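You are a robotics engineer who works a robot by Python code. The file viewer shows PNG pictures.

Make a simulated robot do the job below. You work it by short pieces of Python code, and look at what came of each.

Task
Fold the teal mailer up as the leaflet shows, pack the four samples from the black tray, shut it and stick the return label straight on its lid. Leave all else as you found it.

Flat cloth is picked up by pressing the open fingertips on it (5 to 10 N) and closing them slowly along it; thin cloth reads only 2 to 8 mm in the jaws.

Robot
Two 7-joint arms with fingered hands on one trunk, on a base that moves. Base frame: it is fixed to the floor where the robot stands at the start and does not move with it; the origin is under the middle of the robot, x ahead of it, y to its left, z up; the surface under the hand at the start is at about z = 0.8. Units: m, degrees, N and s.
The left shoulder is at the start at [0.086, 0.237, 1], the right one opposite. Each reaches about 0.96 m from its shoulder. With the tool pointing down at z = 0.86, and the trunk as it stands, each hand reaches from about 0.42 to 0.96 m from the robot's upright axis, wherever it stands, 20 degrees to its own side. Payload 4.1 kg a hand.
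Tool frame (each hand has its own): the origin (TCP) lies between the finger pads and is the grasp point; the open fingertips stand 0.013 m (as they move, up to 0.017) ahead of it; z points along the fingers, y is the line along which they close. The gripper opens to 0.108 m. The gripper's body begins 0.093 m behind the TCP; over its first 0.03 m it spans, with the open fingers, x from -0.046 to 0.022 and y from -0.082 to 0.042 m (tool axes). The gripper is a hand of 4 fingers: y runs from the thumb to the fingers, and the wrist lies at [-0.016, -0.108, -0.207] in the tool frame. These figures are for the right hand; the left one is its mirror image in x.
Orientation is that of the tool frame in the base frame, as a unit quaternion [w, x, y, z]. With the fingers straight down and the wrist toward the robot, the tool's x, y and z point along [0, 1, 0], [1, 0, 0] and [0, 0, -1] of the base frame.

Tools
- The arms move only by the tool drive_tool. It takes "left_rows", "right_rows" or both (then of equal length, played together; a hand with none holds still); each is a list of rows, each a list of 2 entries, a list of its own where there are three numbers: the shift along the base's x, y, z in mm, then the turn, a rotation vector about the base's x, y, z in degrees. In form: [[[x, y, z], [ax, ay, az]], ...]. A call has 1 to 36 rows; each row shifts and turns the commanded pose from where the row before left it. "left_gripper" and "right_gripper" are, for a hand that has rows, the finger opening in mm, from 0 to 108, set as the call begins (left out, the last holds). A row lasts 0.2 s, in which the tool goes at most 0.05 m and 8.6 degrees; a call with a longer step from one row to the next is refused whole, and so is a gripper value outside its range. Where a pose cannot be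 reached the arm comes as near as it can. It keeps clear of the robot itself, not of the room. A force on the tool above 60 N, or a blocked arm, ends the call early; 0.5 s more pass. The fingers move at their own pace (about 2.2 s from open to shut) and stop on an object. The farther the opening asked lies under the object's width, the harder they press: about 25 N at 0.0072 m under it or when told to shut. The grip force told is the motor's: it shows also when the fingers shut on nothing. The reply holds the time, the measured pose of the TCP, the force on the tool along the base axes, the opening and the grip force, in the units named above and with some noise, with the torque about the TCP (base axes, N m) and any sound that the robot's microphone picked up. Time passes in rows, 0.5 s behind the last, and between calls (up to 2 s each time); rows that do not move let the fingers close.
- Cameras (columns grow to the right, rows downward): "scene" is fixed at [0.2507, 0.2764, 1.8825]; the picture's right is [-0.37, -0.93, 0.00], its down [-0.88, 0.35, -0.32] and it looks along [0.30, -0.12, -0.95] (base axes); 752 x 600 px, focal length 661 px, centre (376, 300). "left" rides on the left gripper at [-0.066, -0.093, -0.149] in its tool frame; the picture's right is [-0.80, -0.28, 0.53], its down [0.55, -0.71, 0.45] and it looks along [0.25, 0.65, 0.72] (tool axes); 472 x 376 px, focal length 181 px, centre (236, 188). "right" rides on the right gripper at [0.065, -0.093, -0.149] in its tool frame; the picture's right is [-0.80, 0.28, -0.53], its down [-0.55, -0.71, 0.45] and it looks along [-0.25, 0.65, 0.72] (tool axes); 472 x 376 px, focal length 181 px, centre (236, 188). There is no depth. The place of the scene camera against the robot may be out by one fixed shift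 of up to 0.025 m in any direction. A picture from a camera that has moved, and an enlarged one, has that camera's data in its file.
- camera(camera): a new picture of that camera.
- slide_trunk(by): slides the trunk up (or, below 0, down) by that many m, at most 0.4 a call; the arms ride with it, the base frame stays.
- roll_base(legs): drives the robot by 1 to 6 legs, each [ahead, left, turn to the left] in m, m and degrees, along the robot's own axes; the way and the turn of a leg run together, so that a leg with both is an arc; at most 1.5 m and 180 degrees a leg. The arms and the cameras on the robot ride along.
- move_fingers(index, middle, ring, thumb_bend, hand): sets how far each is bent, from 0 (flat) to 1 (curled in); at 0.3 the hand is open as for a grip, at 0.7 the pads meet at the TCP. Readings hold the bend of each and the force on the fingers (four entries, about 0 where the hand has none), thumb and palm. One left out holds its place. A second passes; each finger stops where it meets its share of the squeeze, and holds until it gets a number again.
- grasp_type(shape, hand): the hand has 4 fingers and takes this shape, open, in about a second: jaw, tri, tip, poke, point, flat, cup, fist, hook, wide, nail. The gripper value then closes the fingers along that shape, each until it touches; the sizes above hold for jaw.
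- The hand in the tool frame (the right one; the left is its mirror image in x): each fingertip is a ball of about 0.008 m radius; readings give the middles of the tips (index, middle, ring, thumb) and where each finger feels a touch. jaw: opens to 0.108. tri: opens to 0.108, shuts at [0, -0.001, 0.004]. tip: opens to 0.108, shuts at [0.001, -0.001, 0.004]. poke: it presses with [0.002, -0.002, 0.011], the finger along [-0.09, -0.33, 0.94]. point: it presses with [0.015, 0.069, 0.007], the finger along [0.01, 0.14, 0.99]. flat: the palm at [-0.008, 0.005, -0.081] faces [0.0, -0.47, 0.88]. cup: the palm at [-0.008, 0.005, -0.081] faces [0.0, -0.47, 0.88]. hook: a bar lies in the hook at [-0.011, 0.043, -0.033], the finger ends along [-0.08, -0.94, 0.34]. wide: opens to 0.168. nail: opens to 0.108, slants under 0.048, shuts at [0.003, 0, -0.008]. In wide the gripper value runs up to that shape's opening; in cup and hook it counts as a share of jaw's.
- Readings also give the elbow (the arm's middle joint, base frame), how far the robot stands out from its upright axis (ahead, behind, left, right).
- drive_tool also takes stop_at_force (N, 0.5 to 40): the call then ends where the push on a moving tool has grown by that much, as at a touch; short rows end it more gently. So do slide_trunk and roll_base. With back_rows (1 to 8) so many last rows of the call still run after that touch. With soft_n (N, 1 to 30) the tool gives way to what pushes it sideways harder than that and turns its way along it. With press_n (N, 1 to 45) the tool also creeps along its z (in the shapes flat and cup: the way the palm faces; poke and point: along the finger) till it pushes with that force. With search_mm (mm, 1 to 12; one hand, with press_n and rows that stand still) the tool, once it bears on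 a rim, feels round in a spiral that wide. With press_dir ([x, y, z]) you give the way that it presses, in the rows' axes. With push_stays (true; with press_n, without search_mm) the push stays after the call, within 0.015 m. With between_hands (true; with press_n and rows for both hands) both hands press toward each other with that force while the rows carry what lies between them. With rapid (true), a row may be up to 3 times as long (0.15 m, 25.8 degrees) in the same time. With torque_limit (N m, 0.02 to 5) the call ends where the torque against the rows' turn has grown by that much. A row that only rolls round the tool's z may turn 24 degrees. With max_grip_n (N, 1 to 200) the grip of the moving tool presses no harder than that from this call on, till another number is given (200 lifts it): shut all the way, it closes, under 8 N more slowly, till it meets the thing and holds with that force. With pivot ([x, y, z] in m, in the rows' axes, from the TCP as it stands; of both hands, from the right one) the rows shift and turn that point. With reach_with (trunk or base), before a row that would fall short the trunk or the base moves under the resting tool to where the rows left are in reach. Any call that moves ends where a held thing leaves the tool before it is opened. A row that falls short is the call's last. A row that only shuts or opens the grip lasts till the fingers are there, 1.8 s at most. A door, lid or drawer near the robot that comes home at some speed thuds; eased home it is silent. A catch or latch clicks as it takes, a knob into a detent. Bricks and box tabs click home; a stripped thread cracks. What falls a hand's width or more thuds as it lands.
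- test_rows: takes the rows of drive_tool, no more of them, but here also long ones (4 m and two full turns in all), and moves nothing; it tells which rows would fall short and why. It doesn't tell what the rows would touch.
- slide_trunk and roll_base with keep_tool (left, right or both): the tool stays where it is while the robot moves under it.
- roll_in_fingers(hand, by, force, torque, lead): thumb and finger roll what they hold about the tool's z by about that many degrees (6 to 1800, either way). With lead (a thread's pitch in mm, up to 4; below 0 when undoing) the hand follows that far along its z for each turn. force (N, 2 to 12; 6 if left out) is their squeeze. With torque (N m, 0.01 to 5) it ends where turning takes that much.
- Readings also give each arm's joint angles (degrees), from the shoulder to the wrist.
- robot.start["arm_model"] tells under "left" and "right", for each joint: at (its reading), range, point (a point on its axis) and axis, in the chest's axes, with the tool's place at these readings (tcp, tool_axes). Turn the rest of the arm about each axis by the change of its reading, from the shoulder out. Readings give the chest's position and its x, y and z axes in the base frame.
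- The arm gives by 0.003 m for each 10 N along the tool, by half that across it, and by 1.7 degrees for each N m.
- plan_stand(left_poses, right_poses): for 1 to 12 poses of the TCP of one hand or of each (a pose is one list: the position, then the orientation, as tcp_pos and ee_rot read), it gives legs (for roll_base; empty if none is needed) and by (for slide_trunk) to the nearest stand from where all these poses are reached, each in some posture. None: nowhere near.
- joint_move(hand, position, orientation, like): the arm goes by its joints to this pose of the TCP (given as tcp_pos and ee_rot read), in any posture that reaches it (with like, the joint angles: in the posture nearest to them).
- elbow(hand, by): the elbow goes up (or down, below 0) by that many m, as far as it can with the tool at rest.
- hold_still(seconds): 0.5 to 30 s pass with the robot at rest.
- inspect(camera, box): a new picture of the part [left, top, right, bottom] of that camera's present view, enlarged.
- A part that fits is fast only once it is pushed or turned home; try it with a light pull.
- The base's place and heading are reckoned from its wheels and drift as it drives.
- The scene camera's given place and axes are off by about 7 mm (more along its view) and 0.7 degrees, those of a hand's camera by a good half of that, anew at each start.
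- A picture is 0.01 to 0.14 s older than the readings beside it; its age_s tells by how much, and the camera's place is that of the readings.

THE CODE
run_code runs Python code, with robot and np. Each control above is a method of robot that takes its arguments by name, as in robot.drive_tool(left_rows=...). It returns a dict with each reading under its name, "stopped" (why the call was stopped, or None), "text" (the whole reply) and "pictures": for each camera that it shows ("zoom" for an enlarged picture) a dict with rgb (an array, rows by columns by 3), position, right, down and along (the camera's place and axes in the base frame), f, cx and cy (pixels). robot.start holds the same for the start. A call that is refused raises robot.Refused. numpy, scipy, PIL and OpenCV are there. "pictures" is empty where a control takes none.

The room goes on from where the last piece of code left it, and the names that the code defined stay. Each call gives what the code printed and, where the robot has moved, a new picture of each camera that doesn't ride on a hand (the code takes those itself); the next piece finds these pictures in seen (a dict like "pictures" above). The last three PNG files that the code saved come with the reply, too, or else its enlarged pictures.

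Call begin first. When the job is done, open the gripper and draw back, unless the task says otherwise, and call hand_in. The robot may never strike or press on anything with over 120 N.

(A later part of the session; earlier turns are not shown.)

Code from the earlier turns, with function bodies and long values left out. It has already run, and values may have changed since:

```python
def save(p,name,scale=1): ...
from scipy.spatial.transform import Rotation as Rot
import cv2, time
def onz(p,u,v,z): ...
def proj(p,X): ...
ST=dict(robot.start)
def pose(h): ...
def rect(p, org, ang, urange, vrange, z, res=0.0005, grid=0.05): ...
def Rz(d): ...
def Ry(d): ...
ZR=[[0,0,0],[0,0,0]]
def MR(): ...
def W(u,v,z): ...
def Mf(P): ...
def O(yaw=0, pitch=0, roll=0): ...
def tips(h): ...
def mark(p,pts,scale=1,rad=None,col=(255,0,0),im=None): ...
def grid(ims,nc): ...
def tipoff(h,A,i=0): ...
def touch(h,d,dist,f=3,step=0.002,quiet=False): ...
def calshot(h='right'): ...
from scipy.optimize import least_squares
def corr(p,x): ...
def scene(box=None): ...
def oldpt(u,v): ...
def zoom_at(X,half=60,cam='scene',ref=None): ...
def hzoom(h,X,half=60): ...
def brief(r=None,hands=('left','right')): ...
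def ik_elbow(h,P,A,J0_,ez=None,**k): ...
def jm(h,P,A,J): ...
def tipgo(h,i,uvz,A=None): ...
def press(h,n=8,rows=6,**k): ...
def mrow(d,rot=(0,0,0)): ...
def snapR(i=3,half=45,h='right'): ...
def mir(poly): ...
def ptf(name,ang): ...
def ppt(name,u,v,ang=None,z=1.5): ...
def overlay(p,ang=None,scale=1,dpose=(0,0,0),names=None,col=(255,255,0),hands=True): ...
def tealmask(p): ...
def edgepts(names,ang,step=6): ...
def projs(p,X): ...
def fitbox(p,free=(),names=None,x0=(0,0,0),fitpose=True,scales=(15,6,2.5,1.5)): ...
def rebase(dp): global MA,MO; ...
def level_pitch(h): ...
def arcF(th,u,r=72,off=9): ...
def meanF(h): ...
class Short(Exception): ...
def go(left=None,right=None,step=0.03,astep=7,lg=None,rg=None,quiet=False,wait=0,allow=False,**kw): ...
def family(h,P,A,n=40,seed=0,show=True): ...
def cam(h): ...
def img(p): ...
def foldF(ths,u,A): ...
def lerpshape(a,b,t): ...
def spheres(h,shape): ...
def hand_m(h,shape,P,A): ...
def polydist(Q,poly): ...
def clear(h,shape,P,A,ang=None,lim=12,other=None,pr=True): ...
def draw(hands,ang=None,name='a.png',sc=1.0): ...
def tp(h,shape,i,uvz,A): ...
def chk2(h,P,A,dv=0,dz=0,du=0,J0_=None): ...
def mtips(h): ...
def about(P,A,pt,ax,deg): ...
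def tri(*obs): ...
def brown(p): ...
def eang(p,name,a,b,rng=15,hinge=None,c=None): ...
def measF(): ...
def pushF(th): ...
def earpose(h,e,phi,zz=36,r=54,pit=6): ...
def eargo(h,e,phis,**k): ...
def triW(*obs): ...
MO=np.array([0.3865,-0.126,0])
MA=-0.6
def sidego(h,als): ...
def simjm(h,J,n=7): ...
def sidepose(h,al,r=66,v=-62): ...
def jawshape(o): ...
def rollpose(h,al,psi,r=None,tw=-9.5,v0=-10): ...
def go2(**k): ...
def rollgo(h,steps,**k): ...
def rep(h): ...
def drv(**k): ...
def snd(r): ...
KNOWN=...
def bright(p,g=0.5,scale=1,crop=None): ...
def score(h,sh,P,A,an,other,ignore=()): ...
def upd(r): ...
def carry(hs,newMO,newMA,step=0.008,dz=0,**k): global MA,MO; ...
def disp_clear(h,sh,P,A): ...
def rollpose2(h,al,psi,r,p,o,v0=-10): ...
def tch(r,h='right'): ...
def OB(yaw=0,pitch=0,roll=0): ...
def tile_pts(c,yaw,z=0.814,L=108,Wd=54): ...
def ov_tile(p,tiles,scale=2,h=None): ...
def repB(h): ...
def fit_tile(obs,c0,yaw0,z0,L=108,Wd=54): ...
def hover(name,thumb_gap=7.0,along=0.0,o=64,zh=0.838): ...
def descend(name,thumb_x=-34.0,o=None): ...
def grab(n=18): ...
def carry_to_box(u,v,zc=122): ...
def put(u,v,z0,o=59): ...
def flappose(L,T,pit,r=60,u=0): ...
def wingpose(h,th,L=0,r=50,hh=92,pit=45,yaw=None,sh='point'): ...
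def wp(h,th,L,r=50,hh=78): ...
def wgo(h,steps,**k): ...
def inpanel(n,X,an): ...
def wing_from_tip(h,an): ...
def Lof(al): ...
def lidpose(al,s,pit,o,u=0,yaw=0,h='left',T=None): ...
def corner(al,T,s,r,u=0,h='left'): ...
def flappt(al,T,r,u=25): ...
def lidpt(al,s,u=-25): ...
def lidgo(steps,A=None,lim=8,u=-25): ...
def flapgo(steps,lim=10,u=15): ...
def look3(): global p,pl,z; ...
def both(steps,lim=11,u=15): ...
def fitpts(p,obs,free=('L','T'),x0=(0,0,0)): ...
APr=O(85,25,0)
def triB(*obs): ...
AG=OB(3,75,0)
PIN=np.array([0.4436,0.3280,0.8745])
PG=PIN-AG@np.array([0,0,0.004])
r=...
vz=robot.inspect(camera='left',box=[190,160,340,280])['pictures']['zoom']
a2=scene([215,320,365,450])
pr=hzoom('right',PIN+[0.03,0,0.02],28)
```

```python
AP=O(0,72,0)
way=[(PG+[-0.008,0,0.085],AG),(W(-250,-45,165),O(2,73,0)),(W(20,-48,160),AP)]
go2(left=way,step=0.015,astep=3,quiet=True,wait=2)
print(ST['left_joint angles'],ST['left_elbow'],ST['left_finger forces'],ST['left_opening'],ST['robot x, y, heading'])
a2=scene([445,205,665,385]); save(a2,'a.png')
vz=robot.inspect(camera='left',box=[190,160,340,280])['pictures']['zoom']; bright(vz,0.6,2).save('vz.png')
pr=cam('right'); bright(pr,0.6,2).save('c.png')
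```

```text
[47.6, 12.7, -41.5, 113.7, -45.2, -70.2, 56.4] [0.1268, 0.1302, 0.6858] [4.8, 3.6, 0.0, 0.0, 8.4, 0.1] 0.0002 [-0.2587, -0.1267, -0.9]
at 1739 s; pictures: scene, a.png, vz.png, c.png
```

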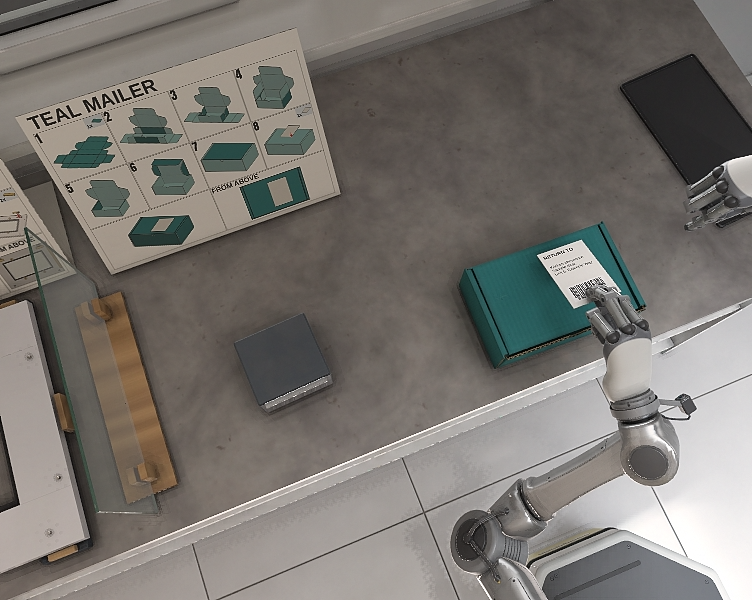

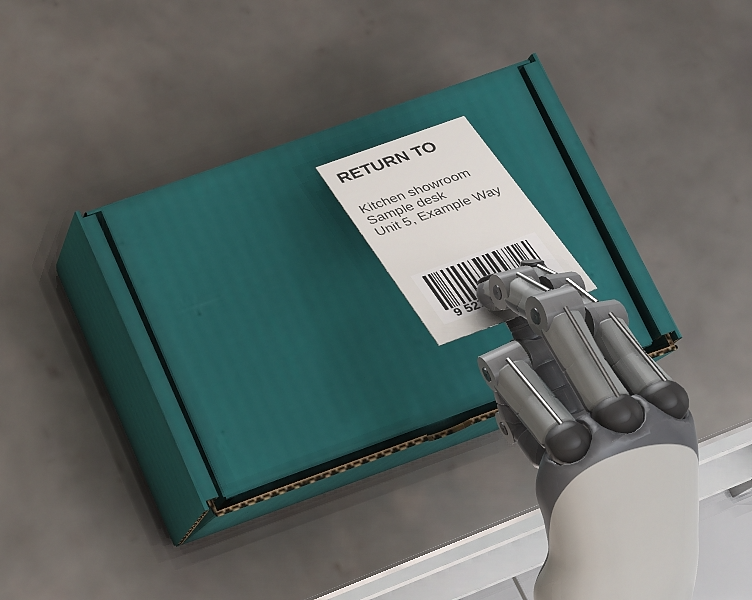

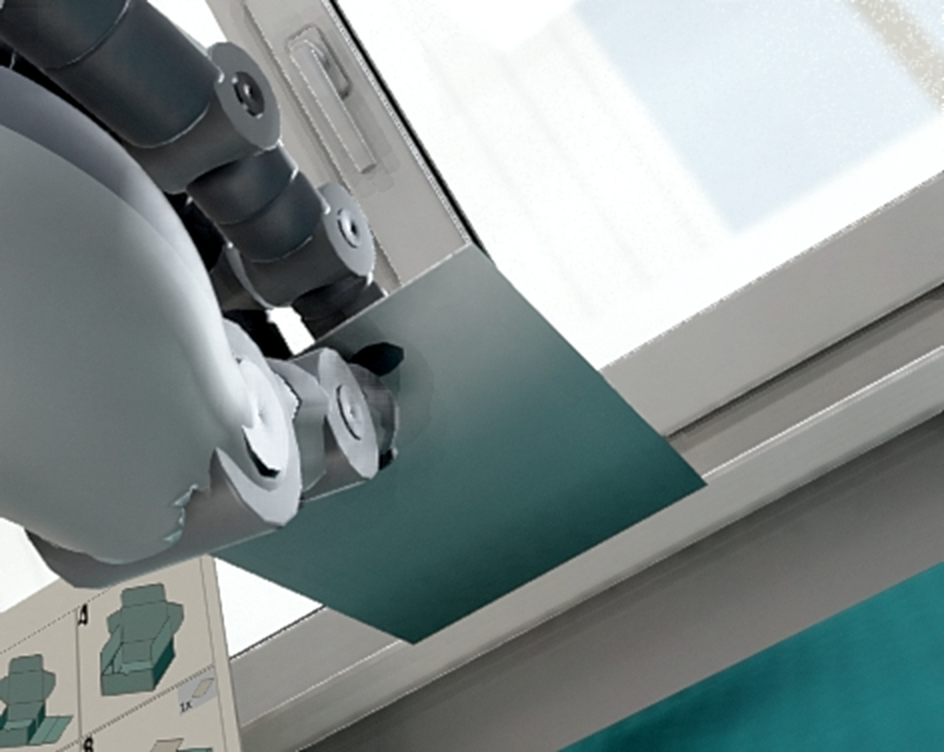

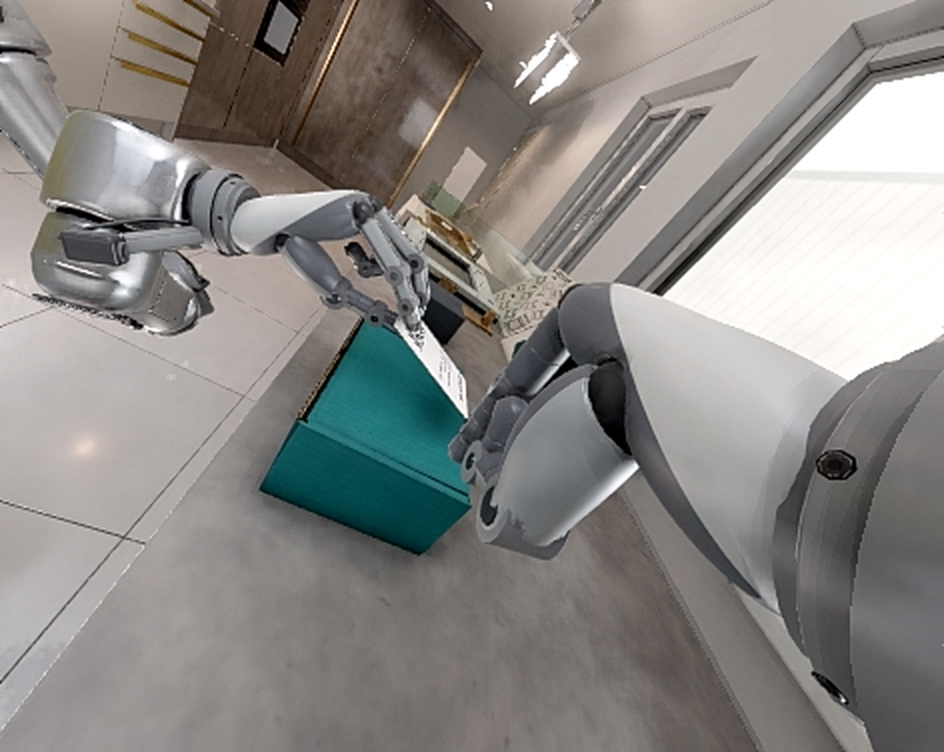

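```python
LC=np.array([[-38,57,0],[38,57,0],[38,-57,0],[-38,-57,0]],float)  # FL FR NR NL
def labR(x): return Rz(x[3])@Rot.from_euler('x',x[4],degrees=True).as_matrix()@Rot.from_euler('y',x[5],degrees=True).as_matrix()
def fitlab(obs,x0,prior=None):
    def rs(x):
        out=[]
        for p_,i,px,w in obs: out+=list((np.array(proj(p_,W(*(labR(x)@LC[i]+x[:3]))))[:2]-px)*w)
        if prior is not None: out+=list(prior(x))
        return np.array(out)
    s=least_squares(rs,np.array(x0,float)); print('label',s.x.round(1),'res',s.fun.round(1)); print((LC@labR(s.x).T+s.x[:3]).round(1)); return s.x
obs=[(a2,0,(316,167),1),(a2,1,(465,116),1),(a2,2,(597,289),1),(a2,3,(439,345),1),(vz,2,(235,121.5),0.2),(vz,1,(353.5,242.5),0.2),(vz,0,(207,322),0.2),(pr,1,(233.5,209.5),1.5),(pr,2,(197.5,163.5),1.5)]
xl=fitlab(obs,[20,0,140,0,-23,0])
print(mtips('left'))
# box edges in the same picture
for nm,px,zz in [('lidBL',(102,212),84),('lidBR',(517,68),84),('lidFL',(224,497),80.5),('lidFR',(655,341),80.5),('wallFL',(215,513),83),('wallFR',(677,347),83),('sideBL',(77,212),85),('sideBR',(535,55),85)]:
    print(nm,Mf(onz(a2,*px,0.8+zz/1000)).round(1))
```

```text
label [ 20.1  -1.3 138.    0.1 -21.3   0.1] res [ 0.7  0.  -0.4  0.7  0.   0.4  0.4 -0.1  0.6  2.4 -0.1  0.9  0.4  0.5  3.2  1.1  1.1 -1.8]
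[[-17.9  51.8 117.3]
 [ 58.1  51.8 117.2]
 [ 58.2 -54.4 158.6]
 [-17.8 -54.4 158.8]]
[[  31.7  -43.5  161.1]
 [  13.6  -44.3  163.4]
 [  -5.  -118.1  177.5]
 [  22.6  -48.4  151.2]]
lidBL [-111.5   74.8   84. ]
lidBR [108.8  76.6  84. ]
lidFL [-110.9  -73.1   80.5]
lidFR [110.7 -71.9  80.5]
wallFL [-118.4  -79.    83. ]
wallFR [117.9 -78.4  83. ]
sideBL [-123.1   78.5   85. ]
sideBR [119.7  79.6  85. ]
at 1739 s; pictures: none, as the robot has not moved
```

```python
AP=O(0.2,72,0)
go2(left=[(W(19.6,-47.5,134),AP)],step=0.006,quiet=True,wait=1)
for zz in (124,117,112):
    r=go2(left=[(W(19.6,-47.5,zz),AP)],step=0.002,quiet=True,wait=3); print(zz,mtips('left')[3],meanF('left').round(1),ST['left_finger forces'])
    if np.linalg.norm(meanF('left'))>2.5: break
TRs=tipgo('right',0,(60,48,125),APr)
clear('right','poke',*TRs,ang={'L':94,'T':90,'Wl':90},lim=20,other=('left','jaw0',np.array(ST['left_tcp_pos']),AP))
go2(right=[TRs],step=0.015,quiet=True,wait=1)
a2=scene([445,205,665,385]); save(a2,'a.png')
vz=robot.inspect(camera='left',box=[160,180,340,324])['pictures']['zoom']; bright(vz,0.6,2).save('vz.png')
pr=hzoom('right',W(20,-30,95),55); bright(pr,0.6,2).save('c.png')
```

```text
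124 [ 20.8 -47.2 117.2] [-0.2 -0.  -0.1] [5.0, 3.9, 0.0, 0.1, 8.9, 0.0]
117 [ 20.1 -47.6 108. ] [ 0.1 -0.1  0.3] [4.7, 3.8, 0.0, 0.0, 8.5, 0.0]
112 [ 20.1 -47.2 103.9] [-0.   0.   0.2] [4.5, 4.2, 0.0, 0.0, 8.6, 0.0]
right {'other:i/itip': 78}
at 1749 s; pictures: scene, a.png, vz.png, c.png
```

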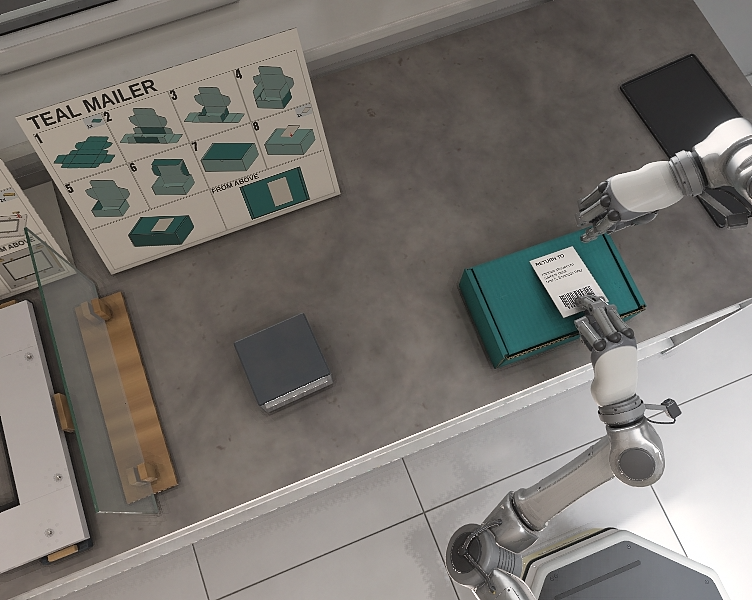

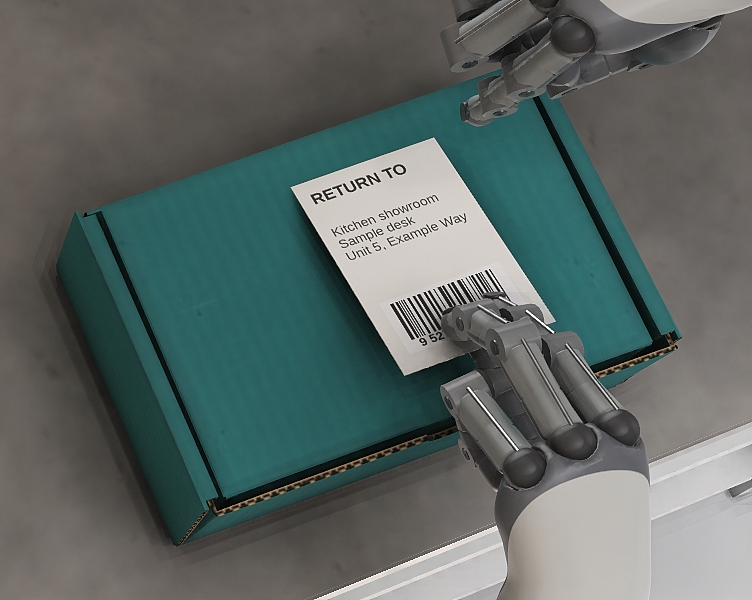

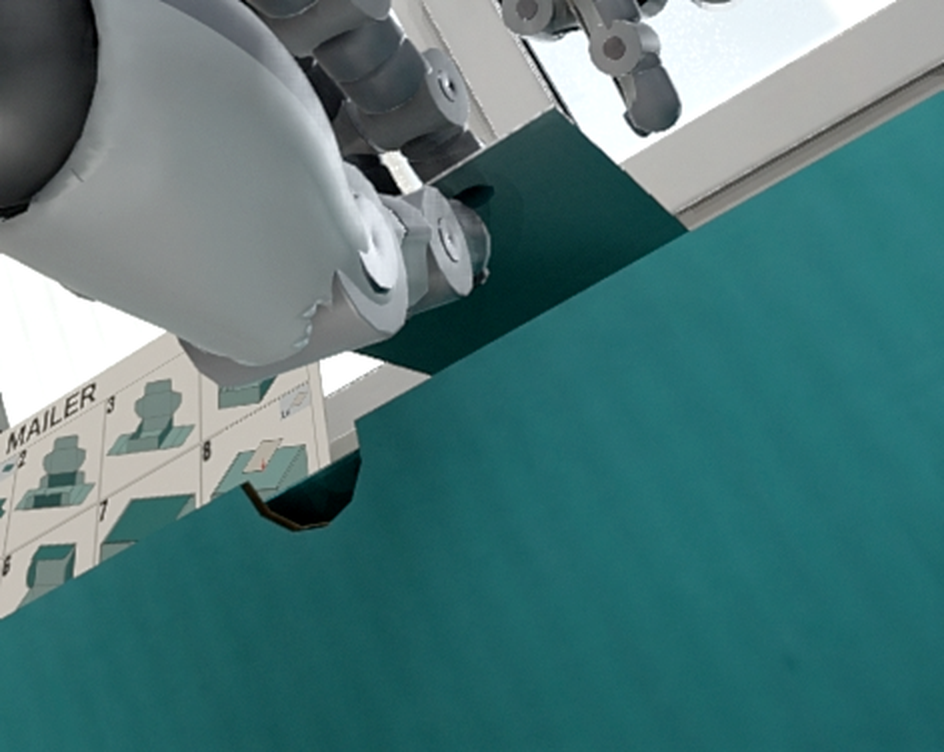

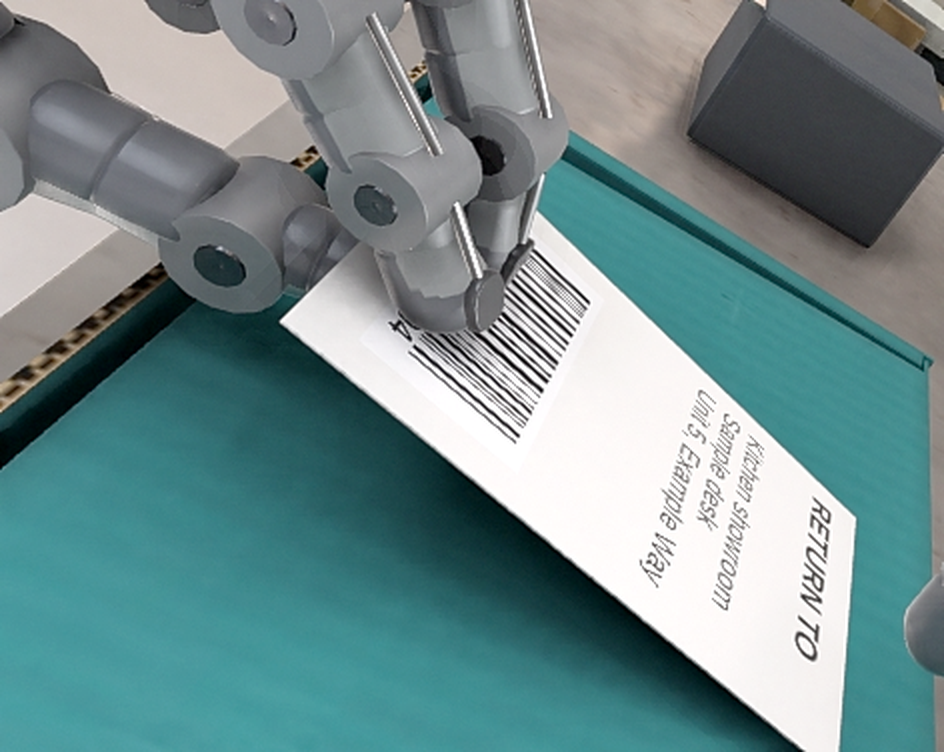

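```python
for zz in (108,105):
    r=go2(left=[(W(19.6,-47.5,zz),AP)],step=0.001,quiet=True,wait=3); print(zz,mtips('left')[3],meanF('left').round(1),ST['left_finger forces'])
    if np.linalg.norm(meanF('left'))>1.5: break
a2=scene([445,205,665,385]); save(a2,'a.png')
vz=robot.inspect(camera='left',box=[160,180,340,324])['pictures']['zoom']; bright(vz,0.6,2).save('vz.png')
def labcorners(p):
    g=p['rgb'].astype(int); m=((g.min(2)>150)&(g.max(2)-g.min(2)<35)).astype(np.uint8)
    m=cv2.morphologyEx(m,cv2.MORPH_CLOSE,np.ones((3,3),np.uint8))
    return m
rect(a2,MO,MA,(-0.135,0.135),(-0.095,0.095),0.8835,res=0.0003,grid=0.02).save('r.png')
```

```text
108 [ 19.7 -46.1 100.3] [-0.1 -0.3  0.3] [4.9, 4.3, 0.1, 0.0, 8.8, 0.0]
105 [ 19.6 -48.7  96.1] [0.3 0.1 0.4] [5.0, 3.9, 0.0, 0.0, 8.7, 0.1]
at 1753 s; pictures: scene, a.png, vz.png, r.png
```

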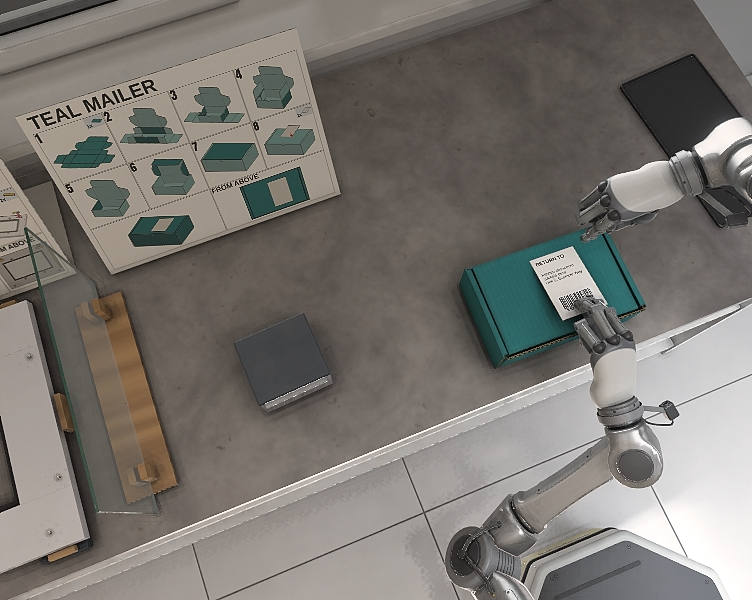

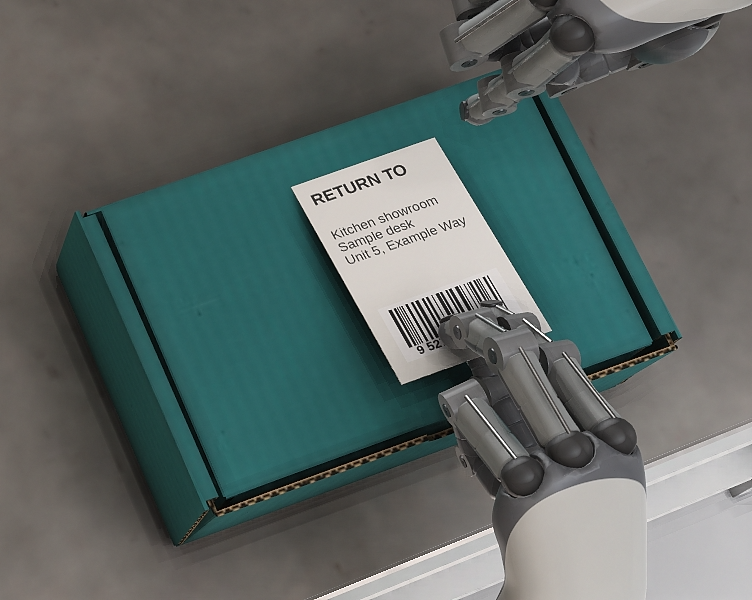

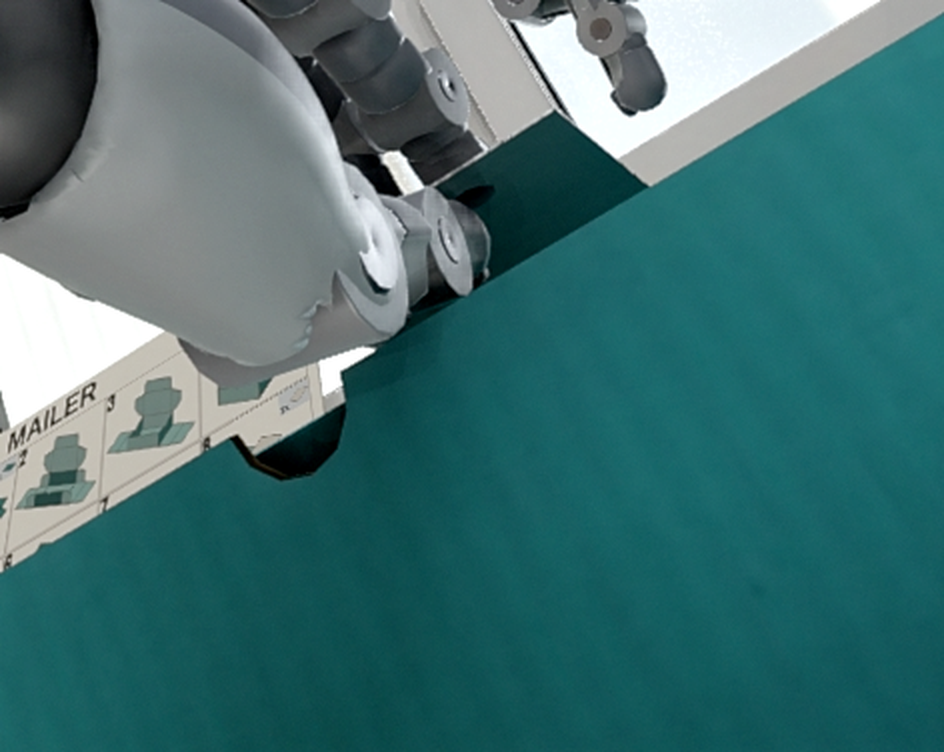

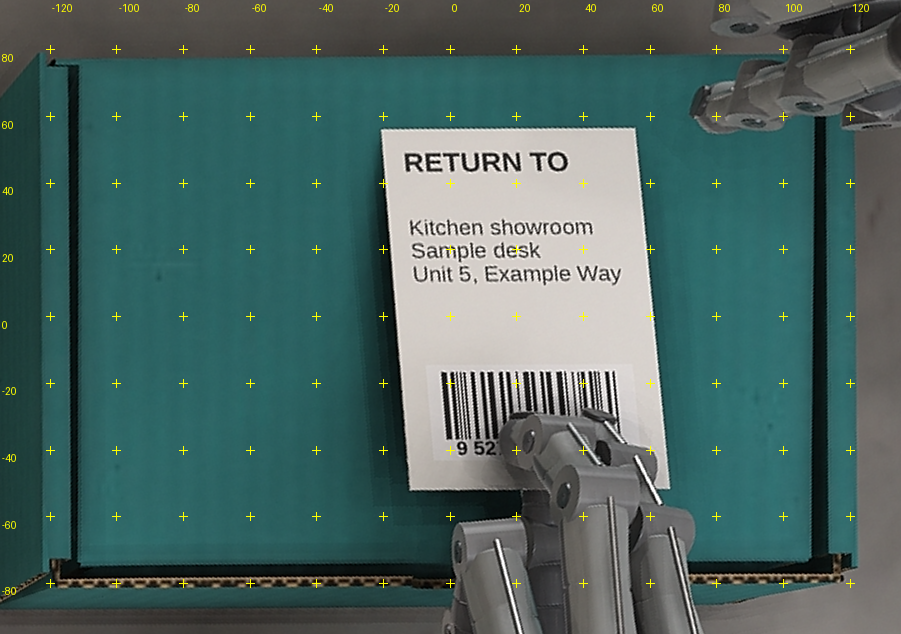

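```python
go2(right=[tipgo('right',0,(17.5,46,120),APr),tipgo('right',0,(17.5,46,101),APr)],step=0.008,quiet=True,wait=2)
print(mtips('right')[0])
r=touch('right',[0,0,-1],0.014,f=2,step=0.001); print(mtips('right')[0])
r=press('right',3); print(mtips('right')[0],ST['right_finger forces'],ST['left_finger forces'],ST['left_bend'])
a2=scene([445,205,665,385]); save(a2,'a.png')
pr=hzoom('right',W(20,-10,90),75); bright(pr,0.6,2).save('c.png')
```

```text
[ 18.   44.9 101.3]
STOPPED: stopped in row 12 (right hand): the force on the tool changed by as much as was asked; the commanded pose now 
R tcp [17.4 46.7 94.3] F [0.9 0.6 1.5] op 0.0 g 0.1 ff [0.7, 0.1, 0.0, 0.0, 0.0, 0.1] J [81, 31, -34, 64, 107, -71, -39] el [ 0.2  -0.45  0.92]
[14.1 44.1 91.9]
R tcp [17.6 47.2 94.3] F [-0.6  0.2  2.5] op 0.0 g 0.1 ff [2.7, 0.0, 0.0, 0.0, 0.0, 0.0] J [80, 31, -34, 64, 107, -71, -39] el [ 0.2  -0.45  0.92]
[13.9 45.3 90.5] [2.7, 0.0, 0.0, 0.0, 0.0, 0.0] [4.8, 3.9, 0.1, 0.0, 8.7, 0.1] [0.71, 0.71, 1.0, 0.69]
at 1760 s; pictures: scene, a.png, c.png
```

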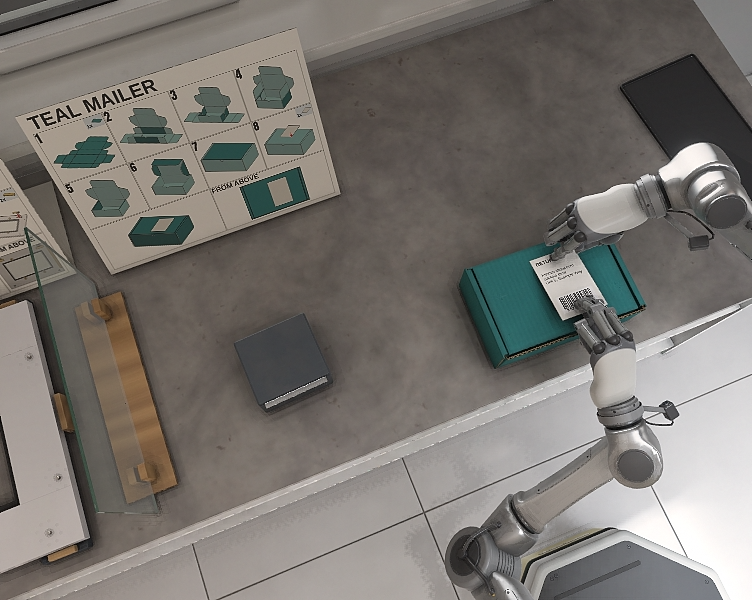

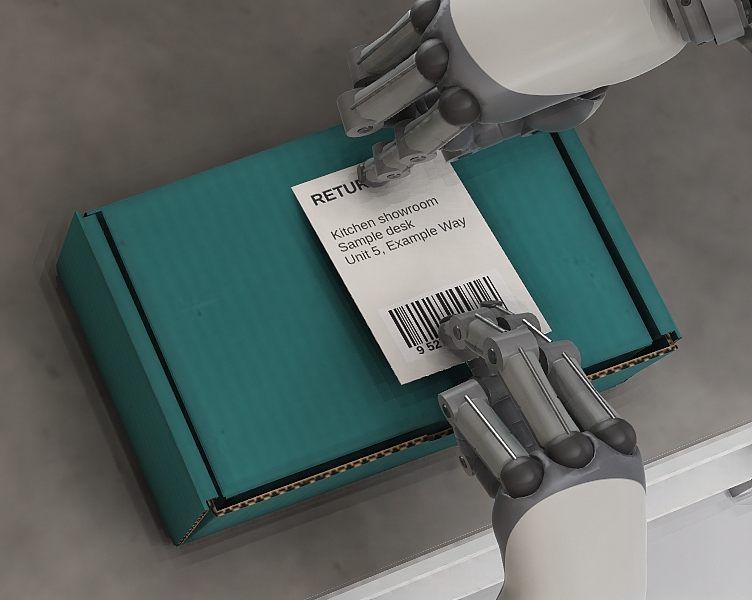

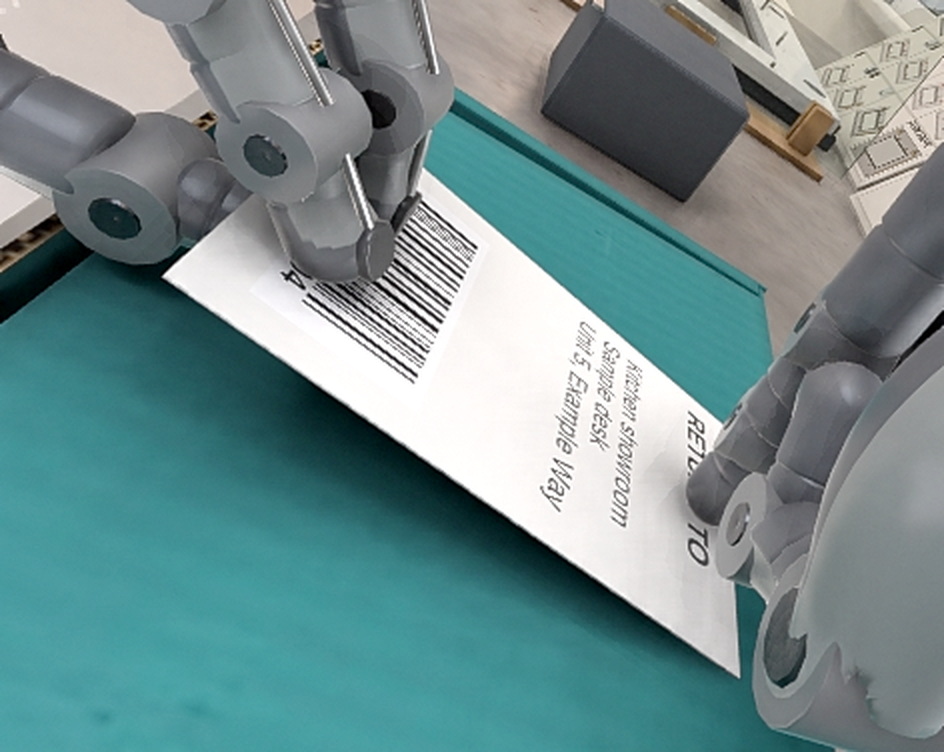

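```python
r=upd(robot.move_fingers(hand='left',index=0.62,middle=0.62)); print(mtips('left'),ST['left_finger forces'],ST['right_finger forces'])
for vv,zz in [(-54,105),(-61,105),(-68,106),(-80,108)]:
    go2(left=[(W(19.6,vv,zz),AP)],step=0.0015,quiet=True,wait=2); print(vv,mtips('left')[3],meanF('left').round(1),ST['left_finger forces'],ST['right_finger forces'][0],mtips('right')[0])
    if np.linalg.norm(meanF('left'))>2.5: break
a2=scene([445,205,665,385]); save(a2,'a.png')
pr=hzoom('right',W(20,-10,90),75); bright(pr,0.6,2).save('c.png')
rect(a2,MO,MA,(-0.135,0.135),(-0.095,0.095),0.8825,res=0.0003,grid=0.02).save('r.png')
```

```text
[[  29.2  -38.8  116.9]
 [  10.5  -40.6  117.2]
 [  -7.5 -118.3  123.2]
 [  20.6  -47.7   96.3]] [0.0, 0.0, 0.0, 0.0, 0.3, 0.0] [3.0, 0.0, 0.0, 0.0, 0.0, 0.1]
-54 [ 21.  -55.   96.9] [-0.6 -0.1  0.3] [0.0, 0.0, 0.0, 0.0, 0.3, 0.1] 2.8 [16.6 44.1 91.2]
-61 [ 22.5 -58.9  98.9] [ 0.1 -0.1 -0.2] [0.1, 0.0, 0.1, 0.0, 0.3, 0.0] 2.7 [17.  45.2 91.7]
-68 [ 21.  -67.3  97. ] [ 0.3 -0.  -0.4] [0.0, 0.0, 0.1, 0.1, 0.1, 0.0] 1.4 [17.6 45.3 89.9]
-80 [ 20.5 -78.1  99.6] [0.  0.2 0.1] [0.0, 0.0, 0.0, 0.0, 0.0, 0.0] 2.4 [18.  45.3 89.7]
at 1769 s; pictures: scene, a.png, c.png, r.png
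```

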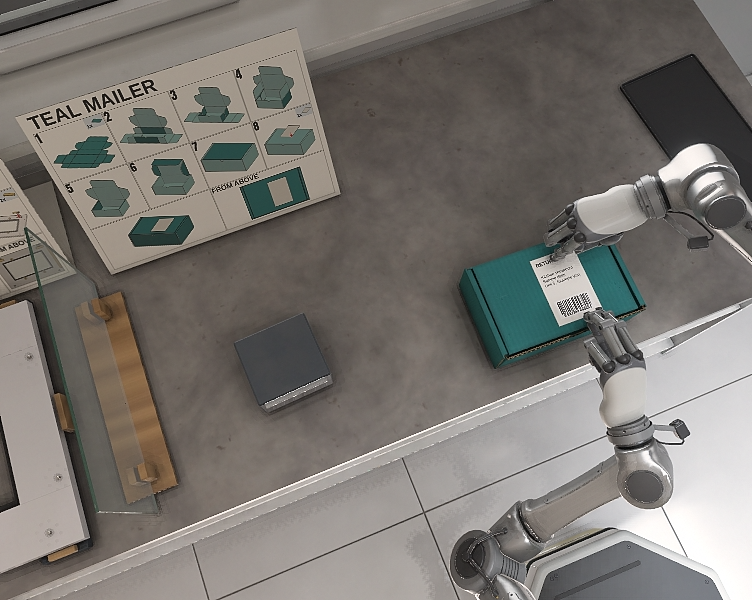

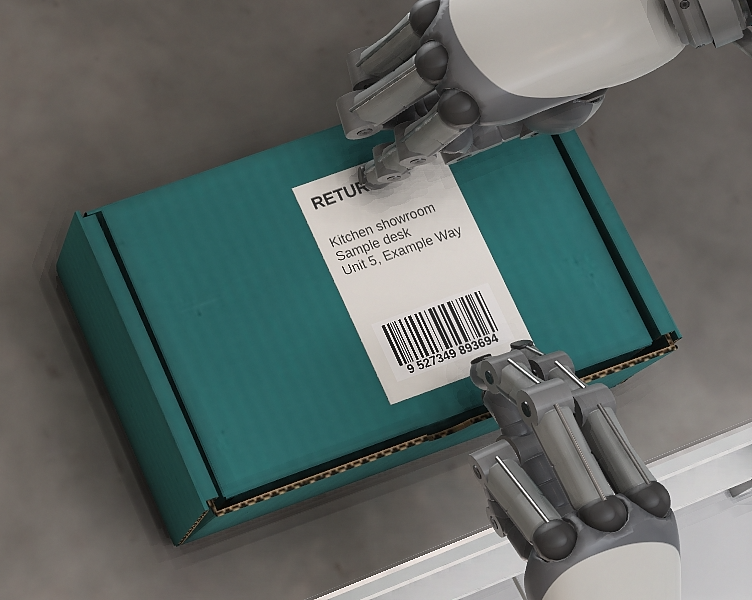

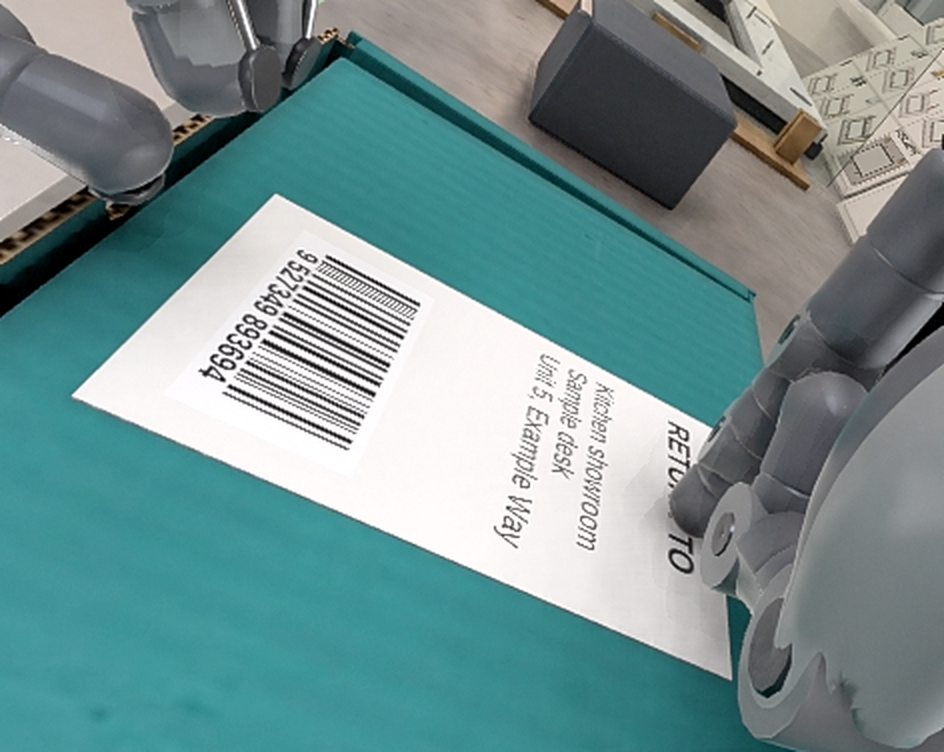

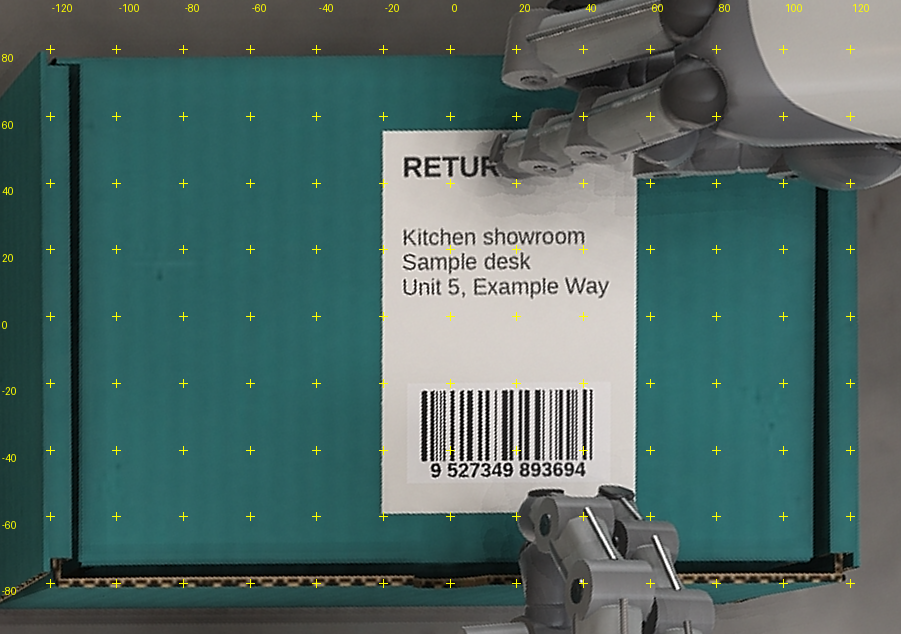

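```python
go2(left=[(W(19.6,-100,125),AP),(W(-120,-110,170),O(0,70,0)),(W(-260,-90,190),O(0,66,0))],step=0.02,quiet=True)
print(ST['left_joint angles'],ST['right_finger forces'])
def dab(u,v,n=10,hold=8):
    zs=82.2+v*0.028
    go2(right=[tipgo('right',0,(u,v,zs+14),APr)],step=0.012,quiet=True,wait=1)
    touch('right',[0,0,-1],0.014,f=2,step=0.001,quiet=True)
    r=upd(robot.drive_tool(right_rows=[ZR]*hold,press_n=n,press_dir=[0,0,-1]))
    print((u,v),mtips('right')[0],ST['right_finger forces'][0],(MR().T@ST['right_contact_force']).round(1))
    P_,A_=pose('right'); drv(right_rows=[mrow([0,0,4])]*3)
r=upd(robot.drive_tool(right_rows=[ZR]*10,press_n=10,press_dir=[0,0,-1])); print(mtips('right')[0],ST['right_finger forces'][0])
drv(right_rows=[[[0,0,4],[0,0,0]]]*3); print(mtips('right')[0])
a2=scene([445,205,665,385]); rect(a2,MO,MA,(-0.135,0.135),(-0.095,0.095),0.8825,res=0.0003,grid=0.02).save('r.png')
```

```text
[31.9, 44.4, -11.0, 136.3, -5.3, -64.5, 48.5] [3.1, 0.0, 0.0, 0.0, 0.1, 0.0]
[17.5 43.1 90.1] 9.7
[15.5 42.9 96.1]
at 1778 s; pictures: scene, r.png
```

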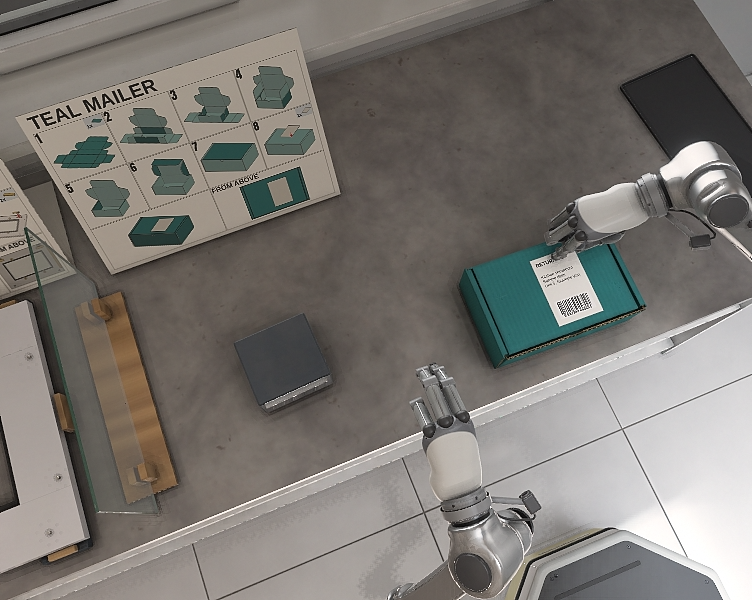

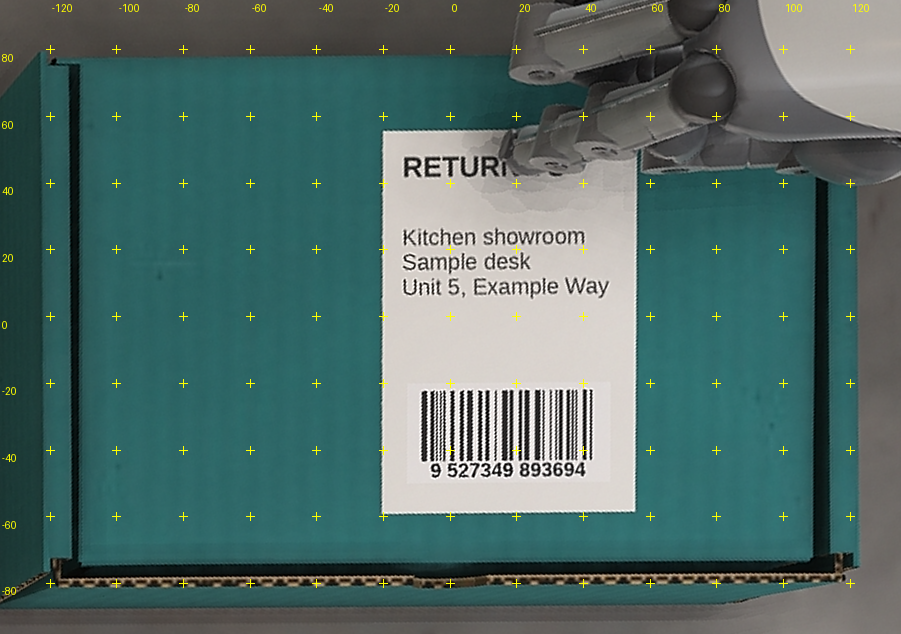

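```python
def dab(u,v,n=10,hold=9):
    zs=81.5+v*0.028
    go2(right=[tipgo('right',0,(u,v,zs+16),APr)],step=0.012,quiet=True,wait=1)
    upd(robot.drive_tool(right_rows=[[[0,0,-1],[0,0,0]]]*16,stop_at_force=2))
    r=upd(robot.drive_tool(right_rows=[ZR]*hold,press_n=n,press_dir=[0,0,-1]))
    print((u,v),mtips('right')[0],ST['right_finger forces'][0],(MR().T@ST['right_contact_force']).round(1))
    drv(right_rows=[[[0,0,5],[0,0,0]]]*3)
_k=KNOWN
for uv in [(19,0),(19,-46),(-8,-46),(-8,-1),(-8,44),(45,44),(45,-1),(45,-46),(19,-23),(19,22)]:
    dab(*uv)
go2(right=[tipgo('right',0,(120,30,150),APr)],step=0.02,quiet=True,wait=1)
a2=scene([445,205,665,385]); rect(a2,MO,MA,(-0.135,0.135),(-0.095,0.095),0.8825,res=0.0003,grid=0.02).save('r.png')
pr=hzoom('right',W(20,-10,85),75); bright(pr,0.6,2).save('c.png')
```

```text
(19, 0) [18.1  0.2 87.5] 9.9 [ 0.1 -1.2 10.2]
(19, -46) [ 18.8 -43.8  87.5] 9.6 [0.6 0.1 9.7]
(-8, -46) [-11.5 -45.8  87.1] 11.2 [-1.7  2.1 11.2]
(-8, -1) [-10.5  -0.4  88.9] 10.7 [ 2.2  1.2 10.5]
(-8, 44) [-7.2 44.3 90. ] 10.6 [ 2.2 -2.4 10.6]
(45, 44) [47.8 42.6 87.9] 11.0 [ 0.6 -0.8 11.3]
(45, -1) [45.1 -0.  90.3] 9.9 [ 3.  -1.  10.1]
(45, -46) [ 44.7 -46.3  85.6] 9.4 [0.6 1.3 8.8]
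(19, -23) [ 16.2 -21.8  87.4] 8.7 [-0.6  0.9  8.3]
(19, 22) [16.9 20.8 89. ] 10.0 [ 0.8  1.1 10.1]
at 1854 s; pictures: scene, r.png, c.png
```

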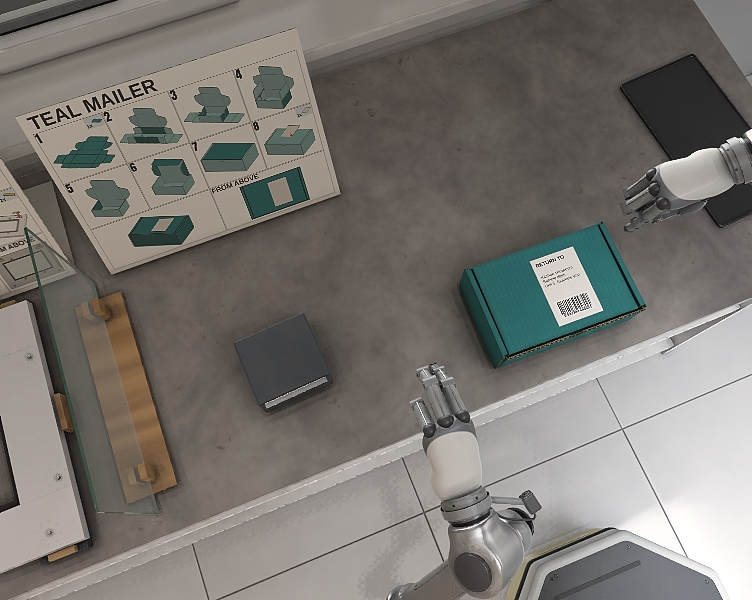

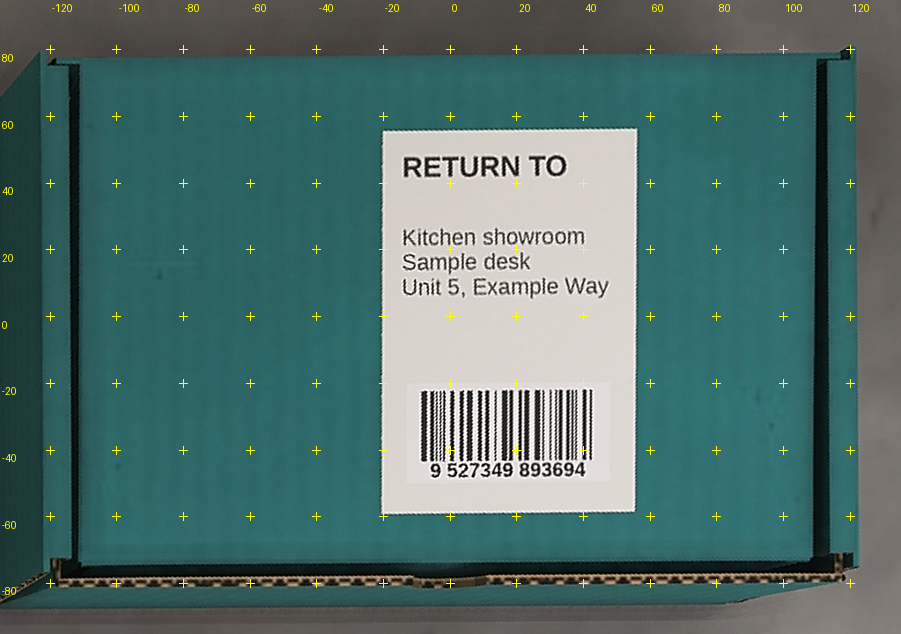

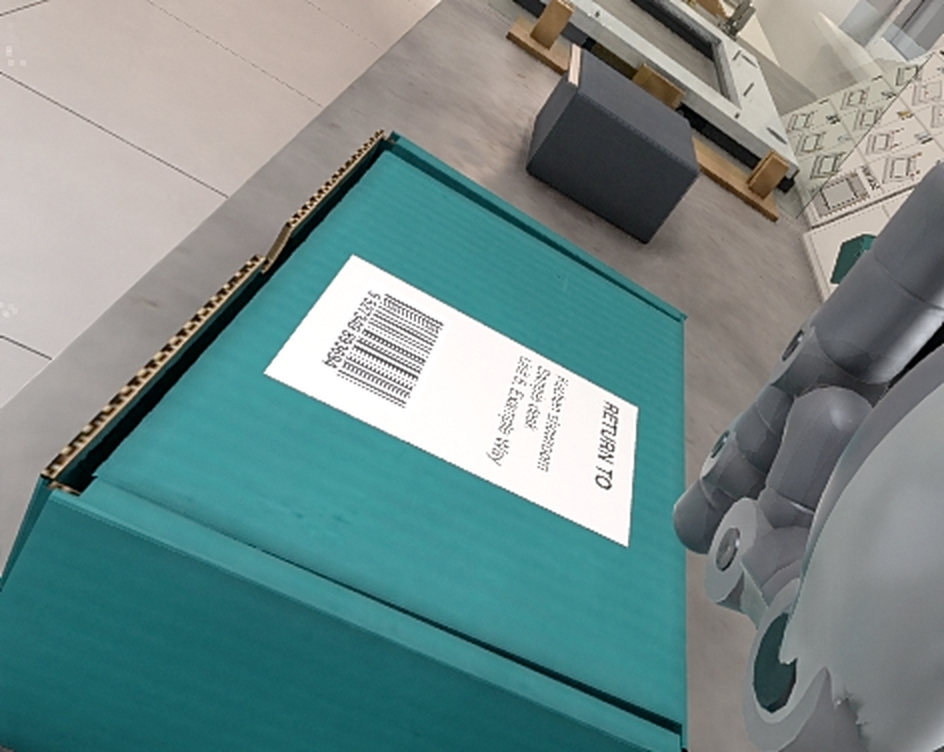

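```python
a_before=a2
go2(right=[tipgo('right',0,(19,-25,125),APr),tipgo('right',0,(19,-25,97),APr)],step=0.012,quiet=True,wait=1)
upd(robot.drive_tool(right_rows=[[[0,0,-1],[0,0,0]]]*16,stop_at_force=2))
r=press('right',5)
for i in range(4):
    r=upd(robot.drive_tool(right_rows=[mrow([0,1.5,0])]*5,press_n=5,press_dir=[0,0,-1],push_stays=True))
    print(mtips('right')[0],(MR().T@ST['right_contact_force']).round(1),ST['right_finger forces'][0])
drv(right_rows=[[[0,0,5],[0,0,0]]]*3)
go2(right=[tipgo('right',0,(120,30,150),APr)],step=0.02,quiet=True,wait=1)
a2=scene([445,205,665,385]); rect(a2,MO,MA,(-0.135,0.135),(-0.095,0.095),0.8825,res=0.0003,grid=0.02).save('r.png')
```

```text
R tcp [ 21.4 -24.3  89.5] F [0.2 0.5 4.1] op 0.0 g 0.0 ff [4.8, 0.0, 0.0, 0.1, 0.0, 0.0] J [70, 35, -29, 88, 100, -70, -25] el [ 0.18 -0.49  0.87]
[ 21.4 -19.7  87.6] [-0.3 -1.7  4.5] 4.9
[ 21.6 -13.3  87.5] [ 1.2 -2.7  5.6] 5.5
[17.5 -5.6 86.9] [ 0.7 -1.1  6.6] 5.5
[20.   1.5 88.4] [ 0.1 -1.8  5.5] 6.2
at 1870 s; pictures: scene, r.png
```

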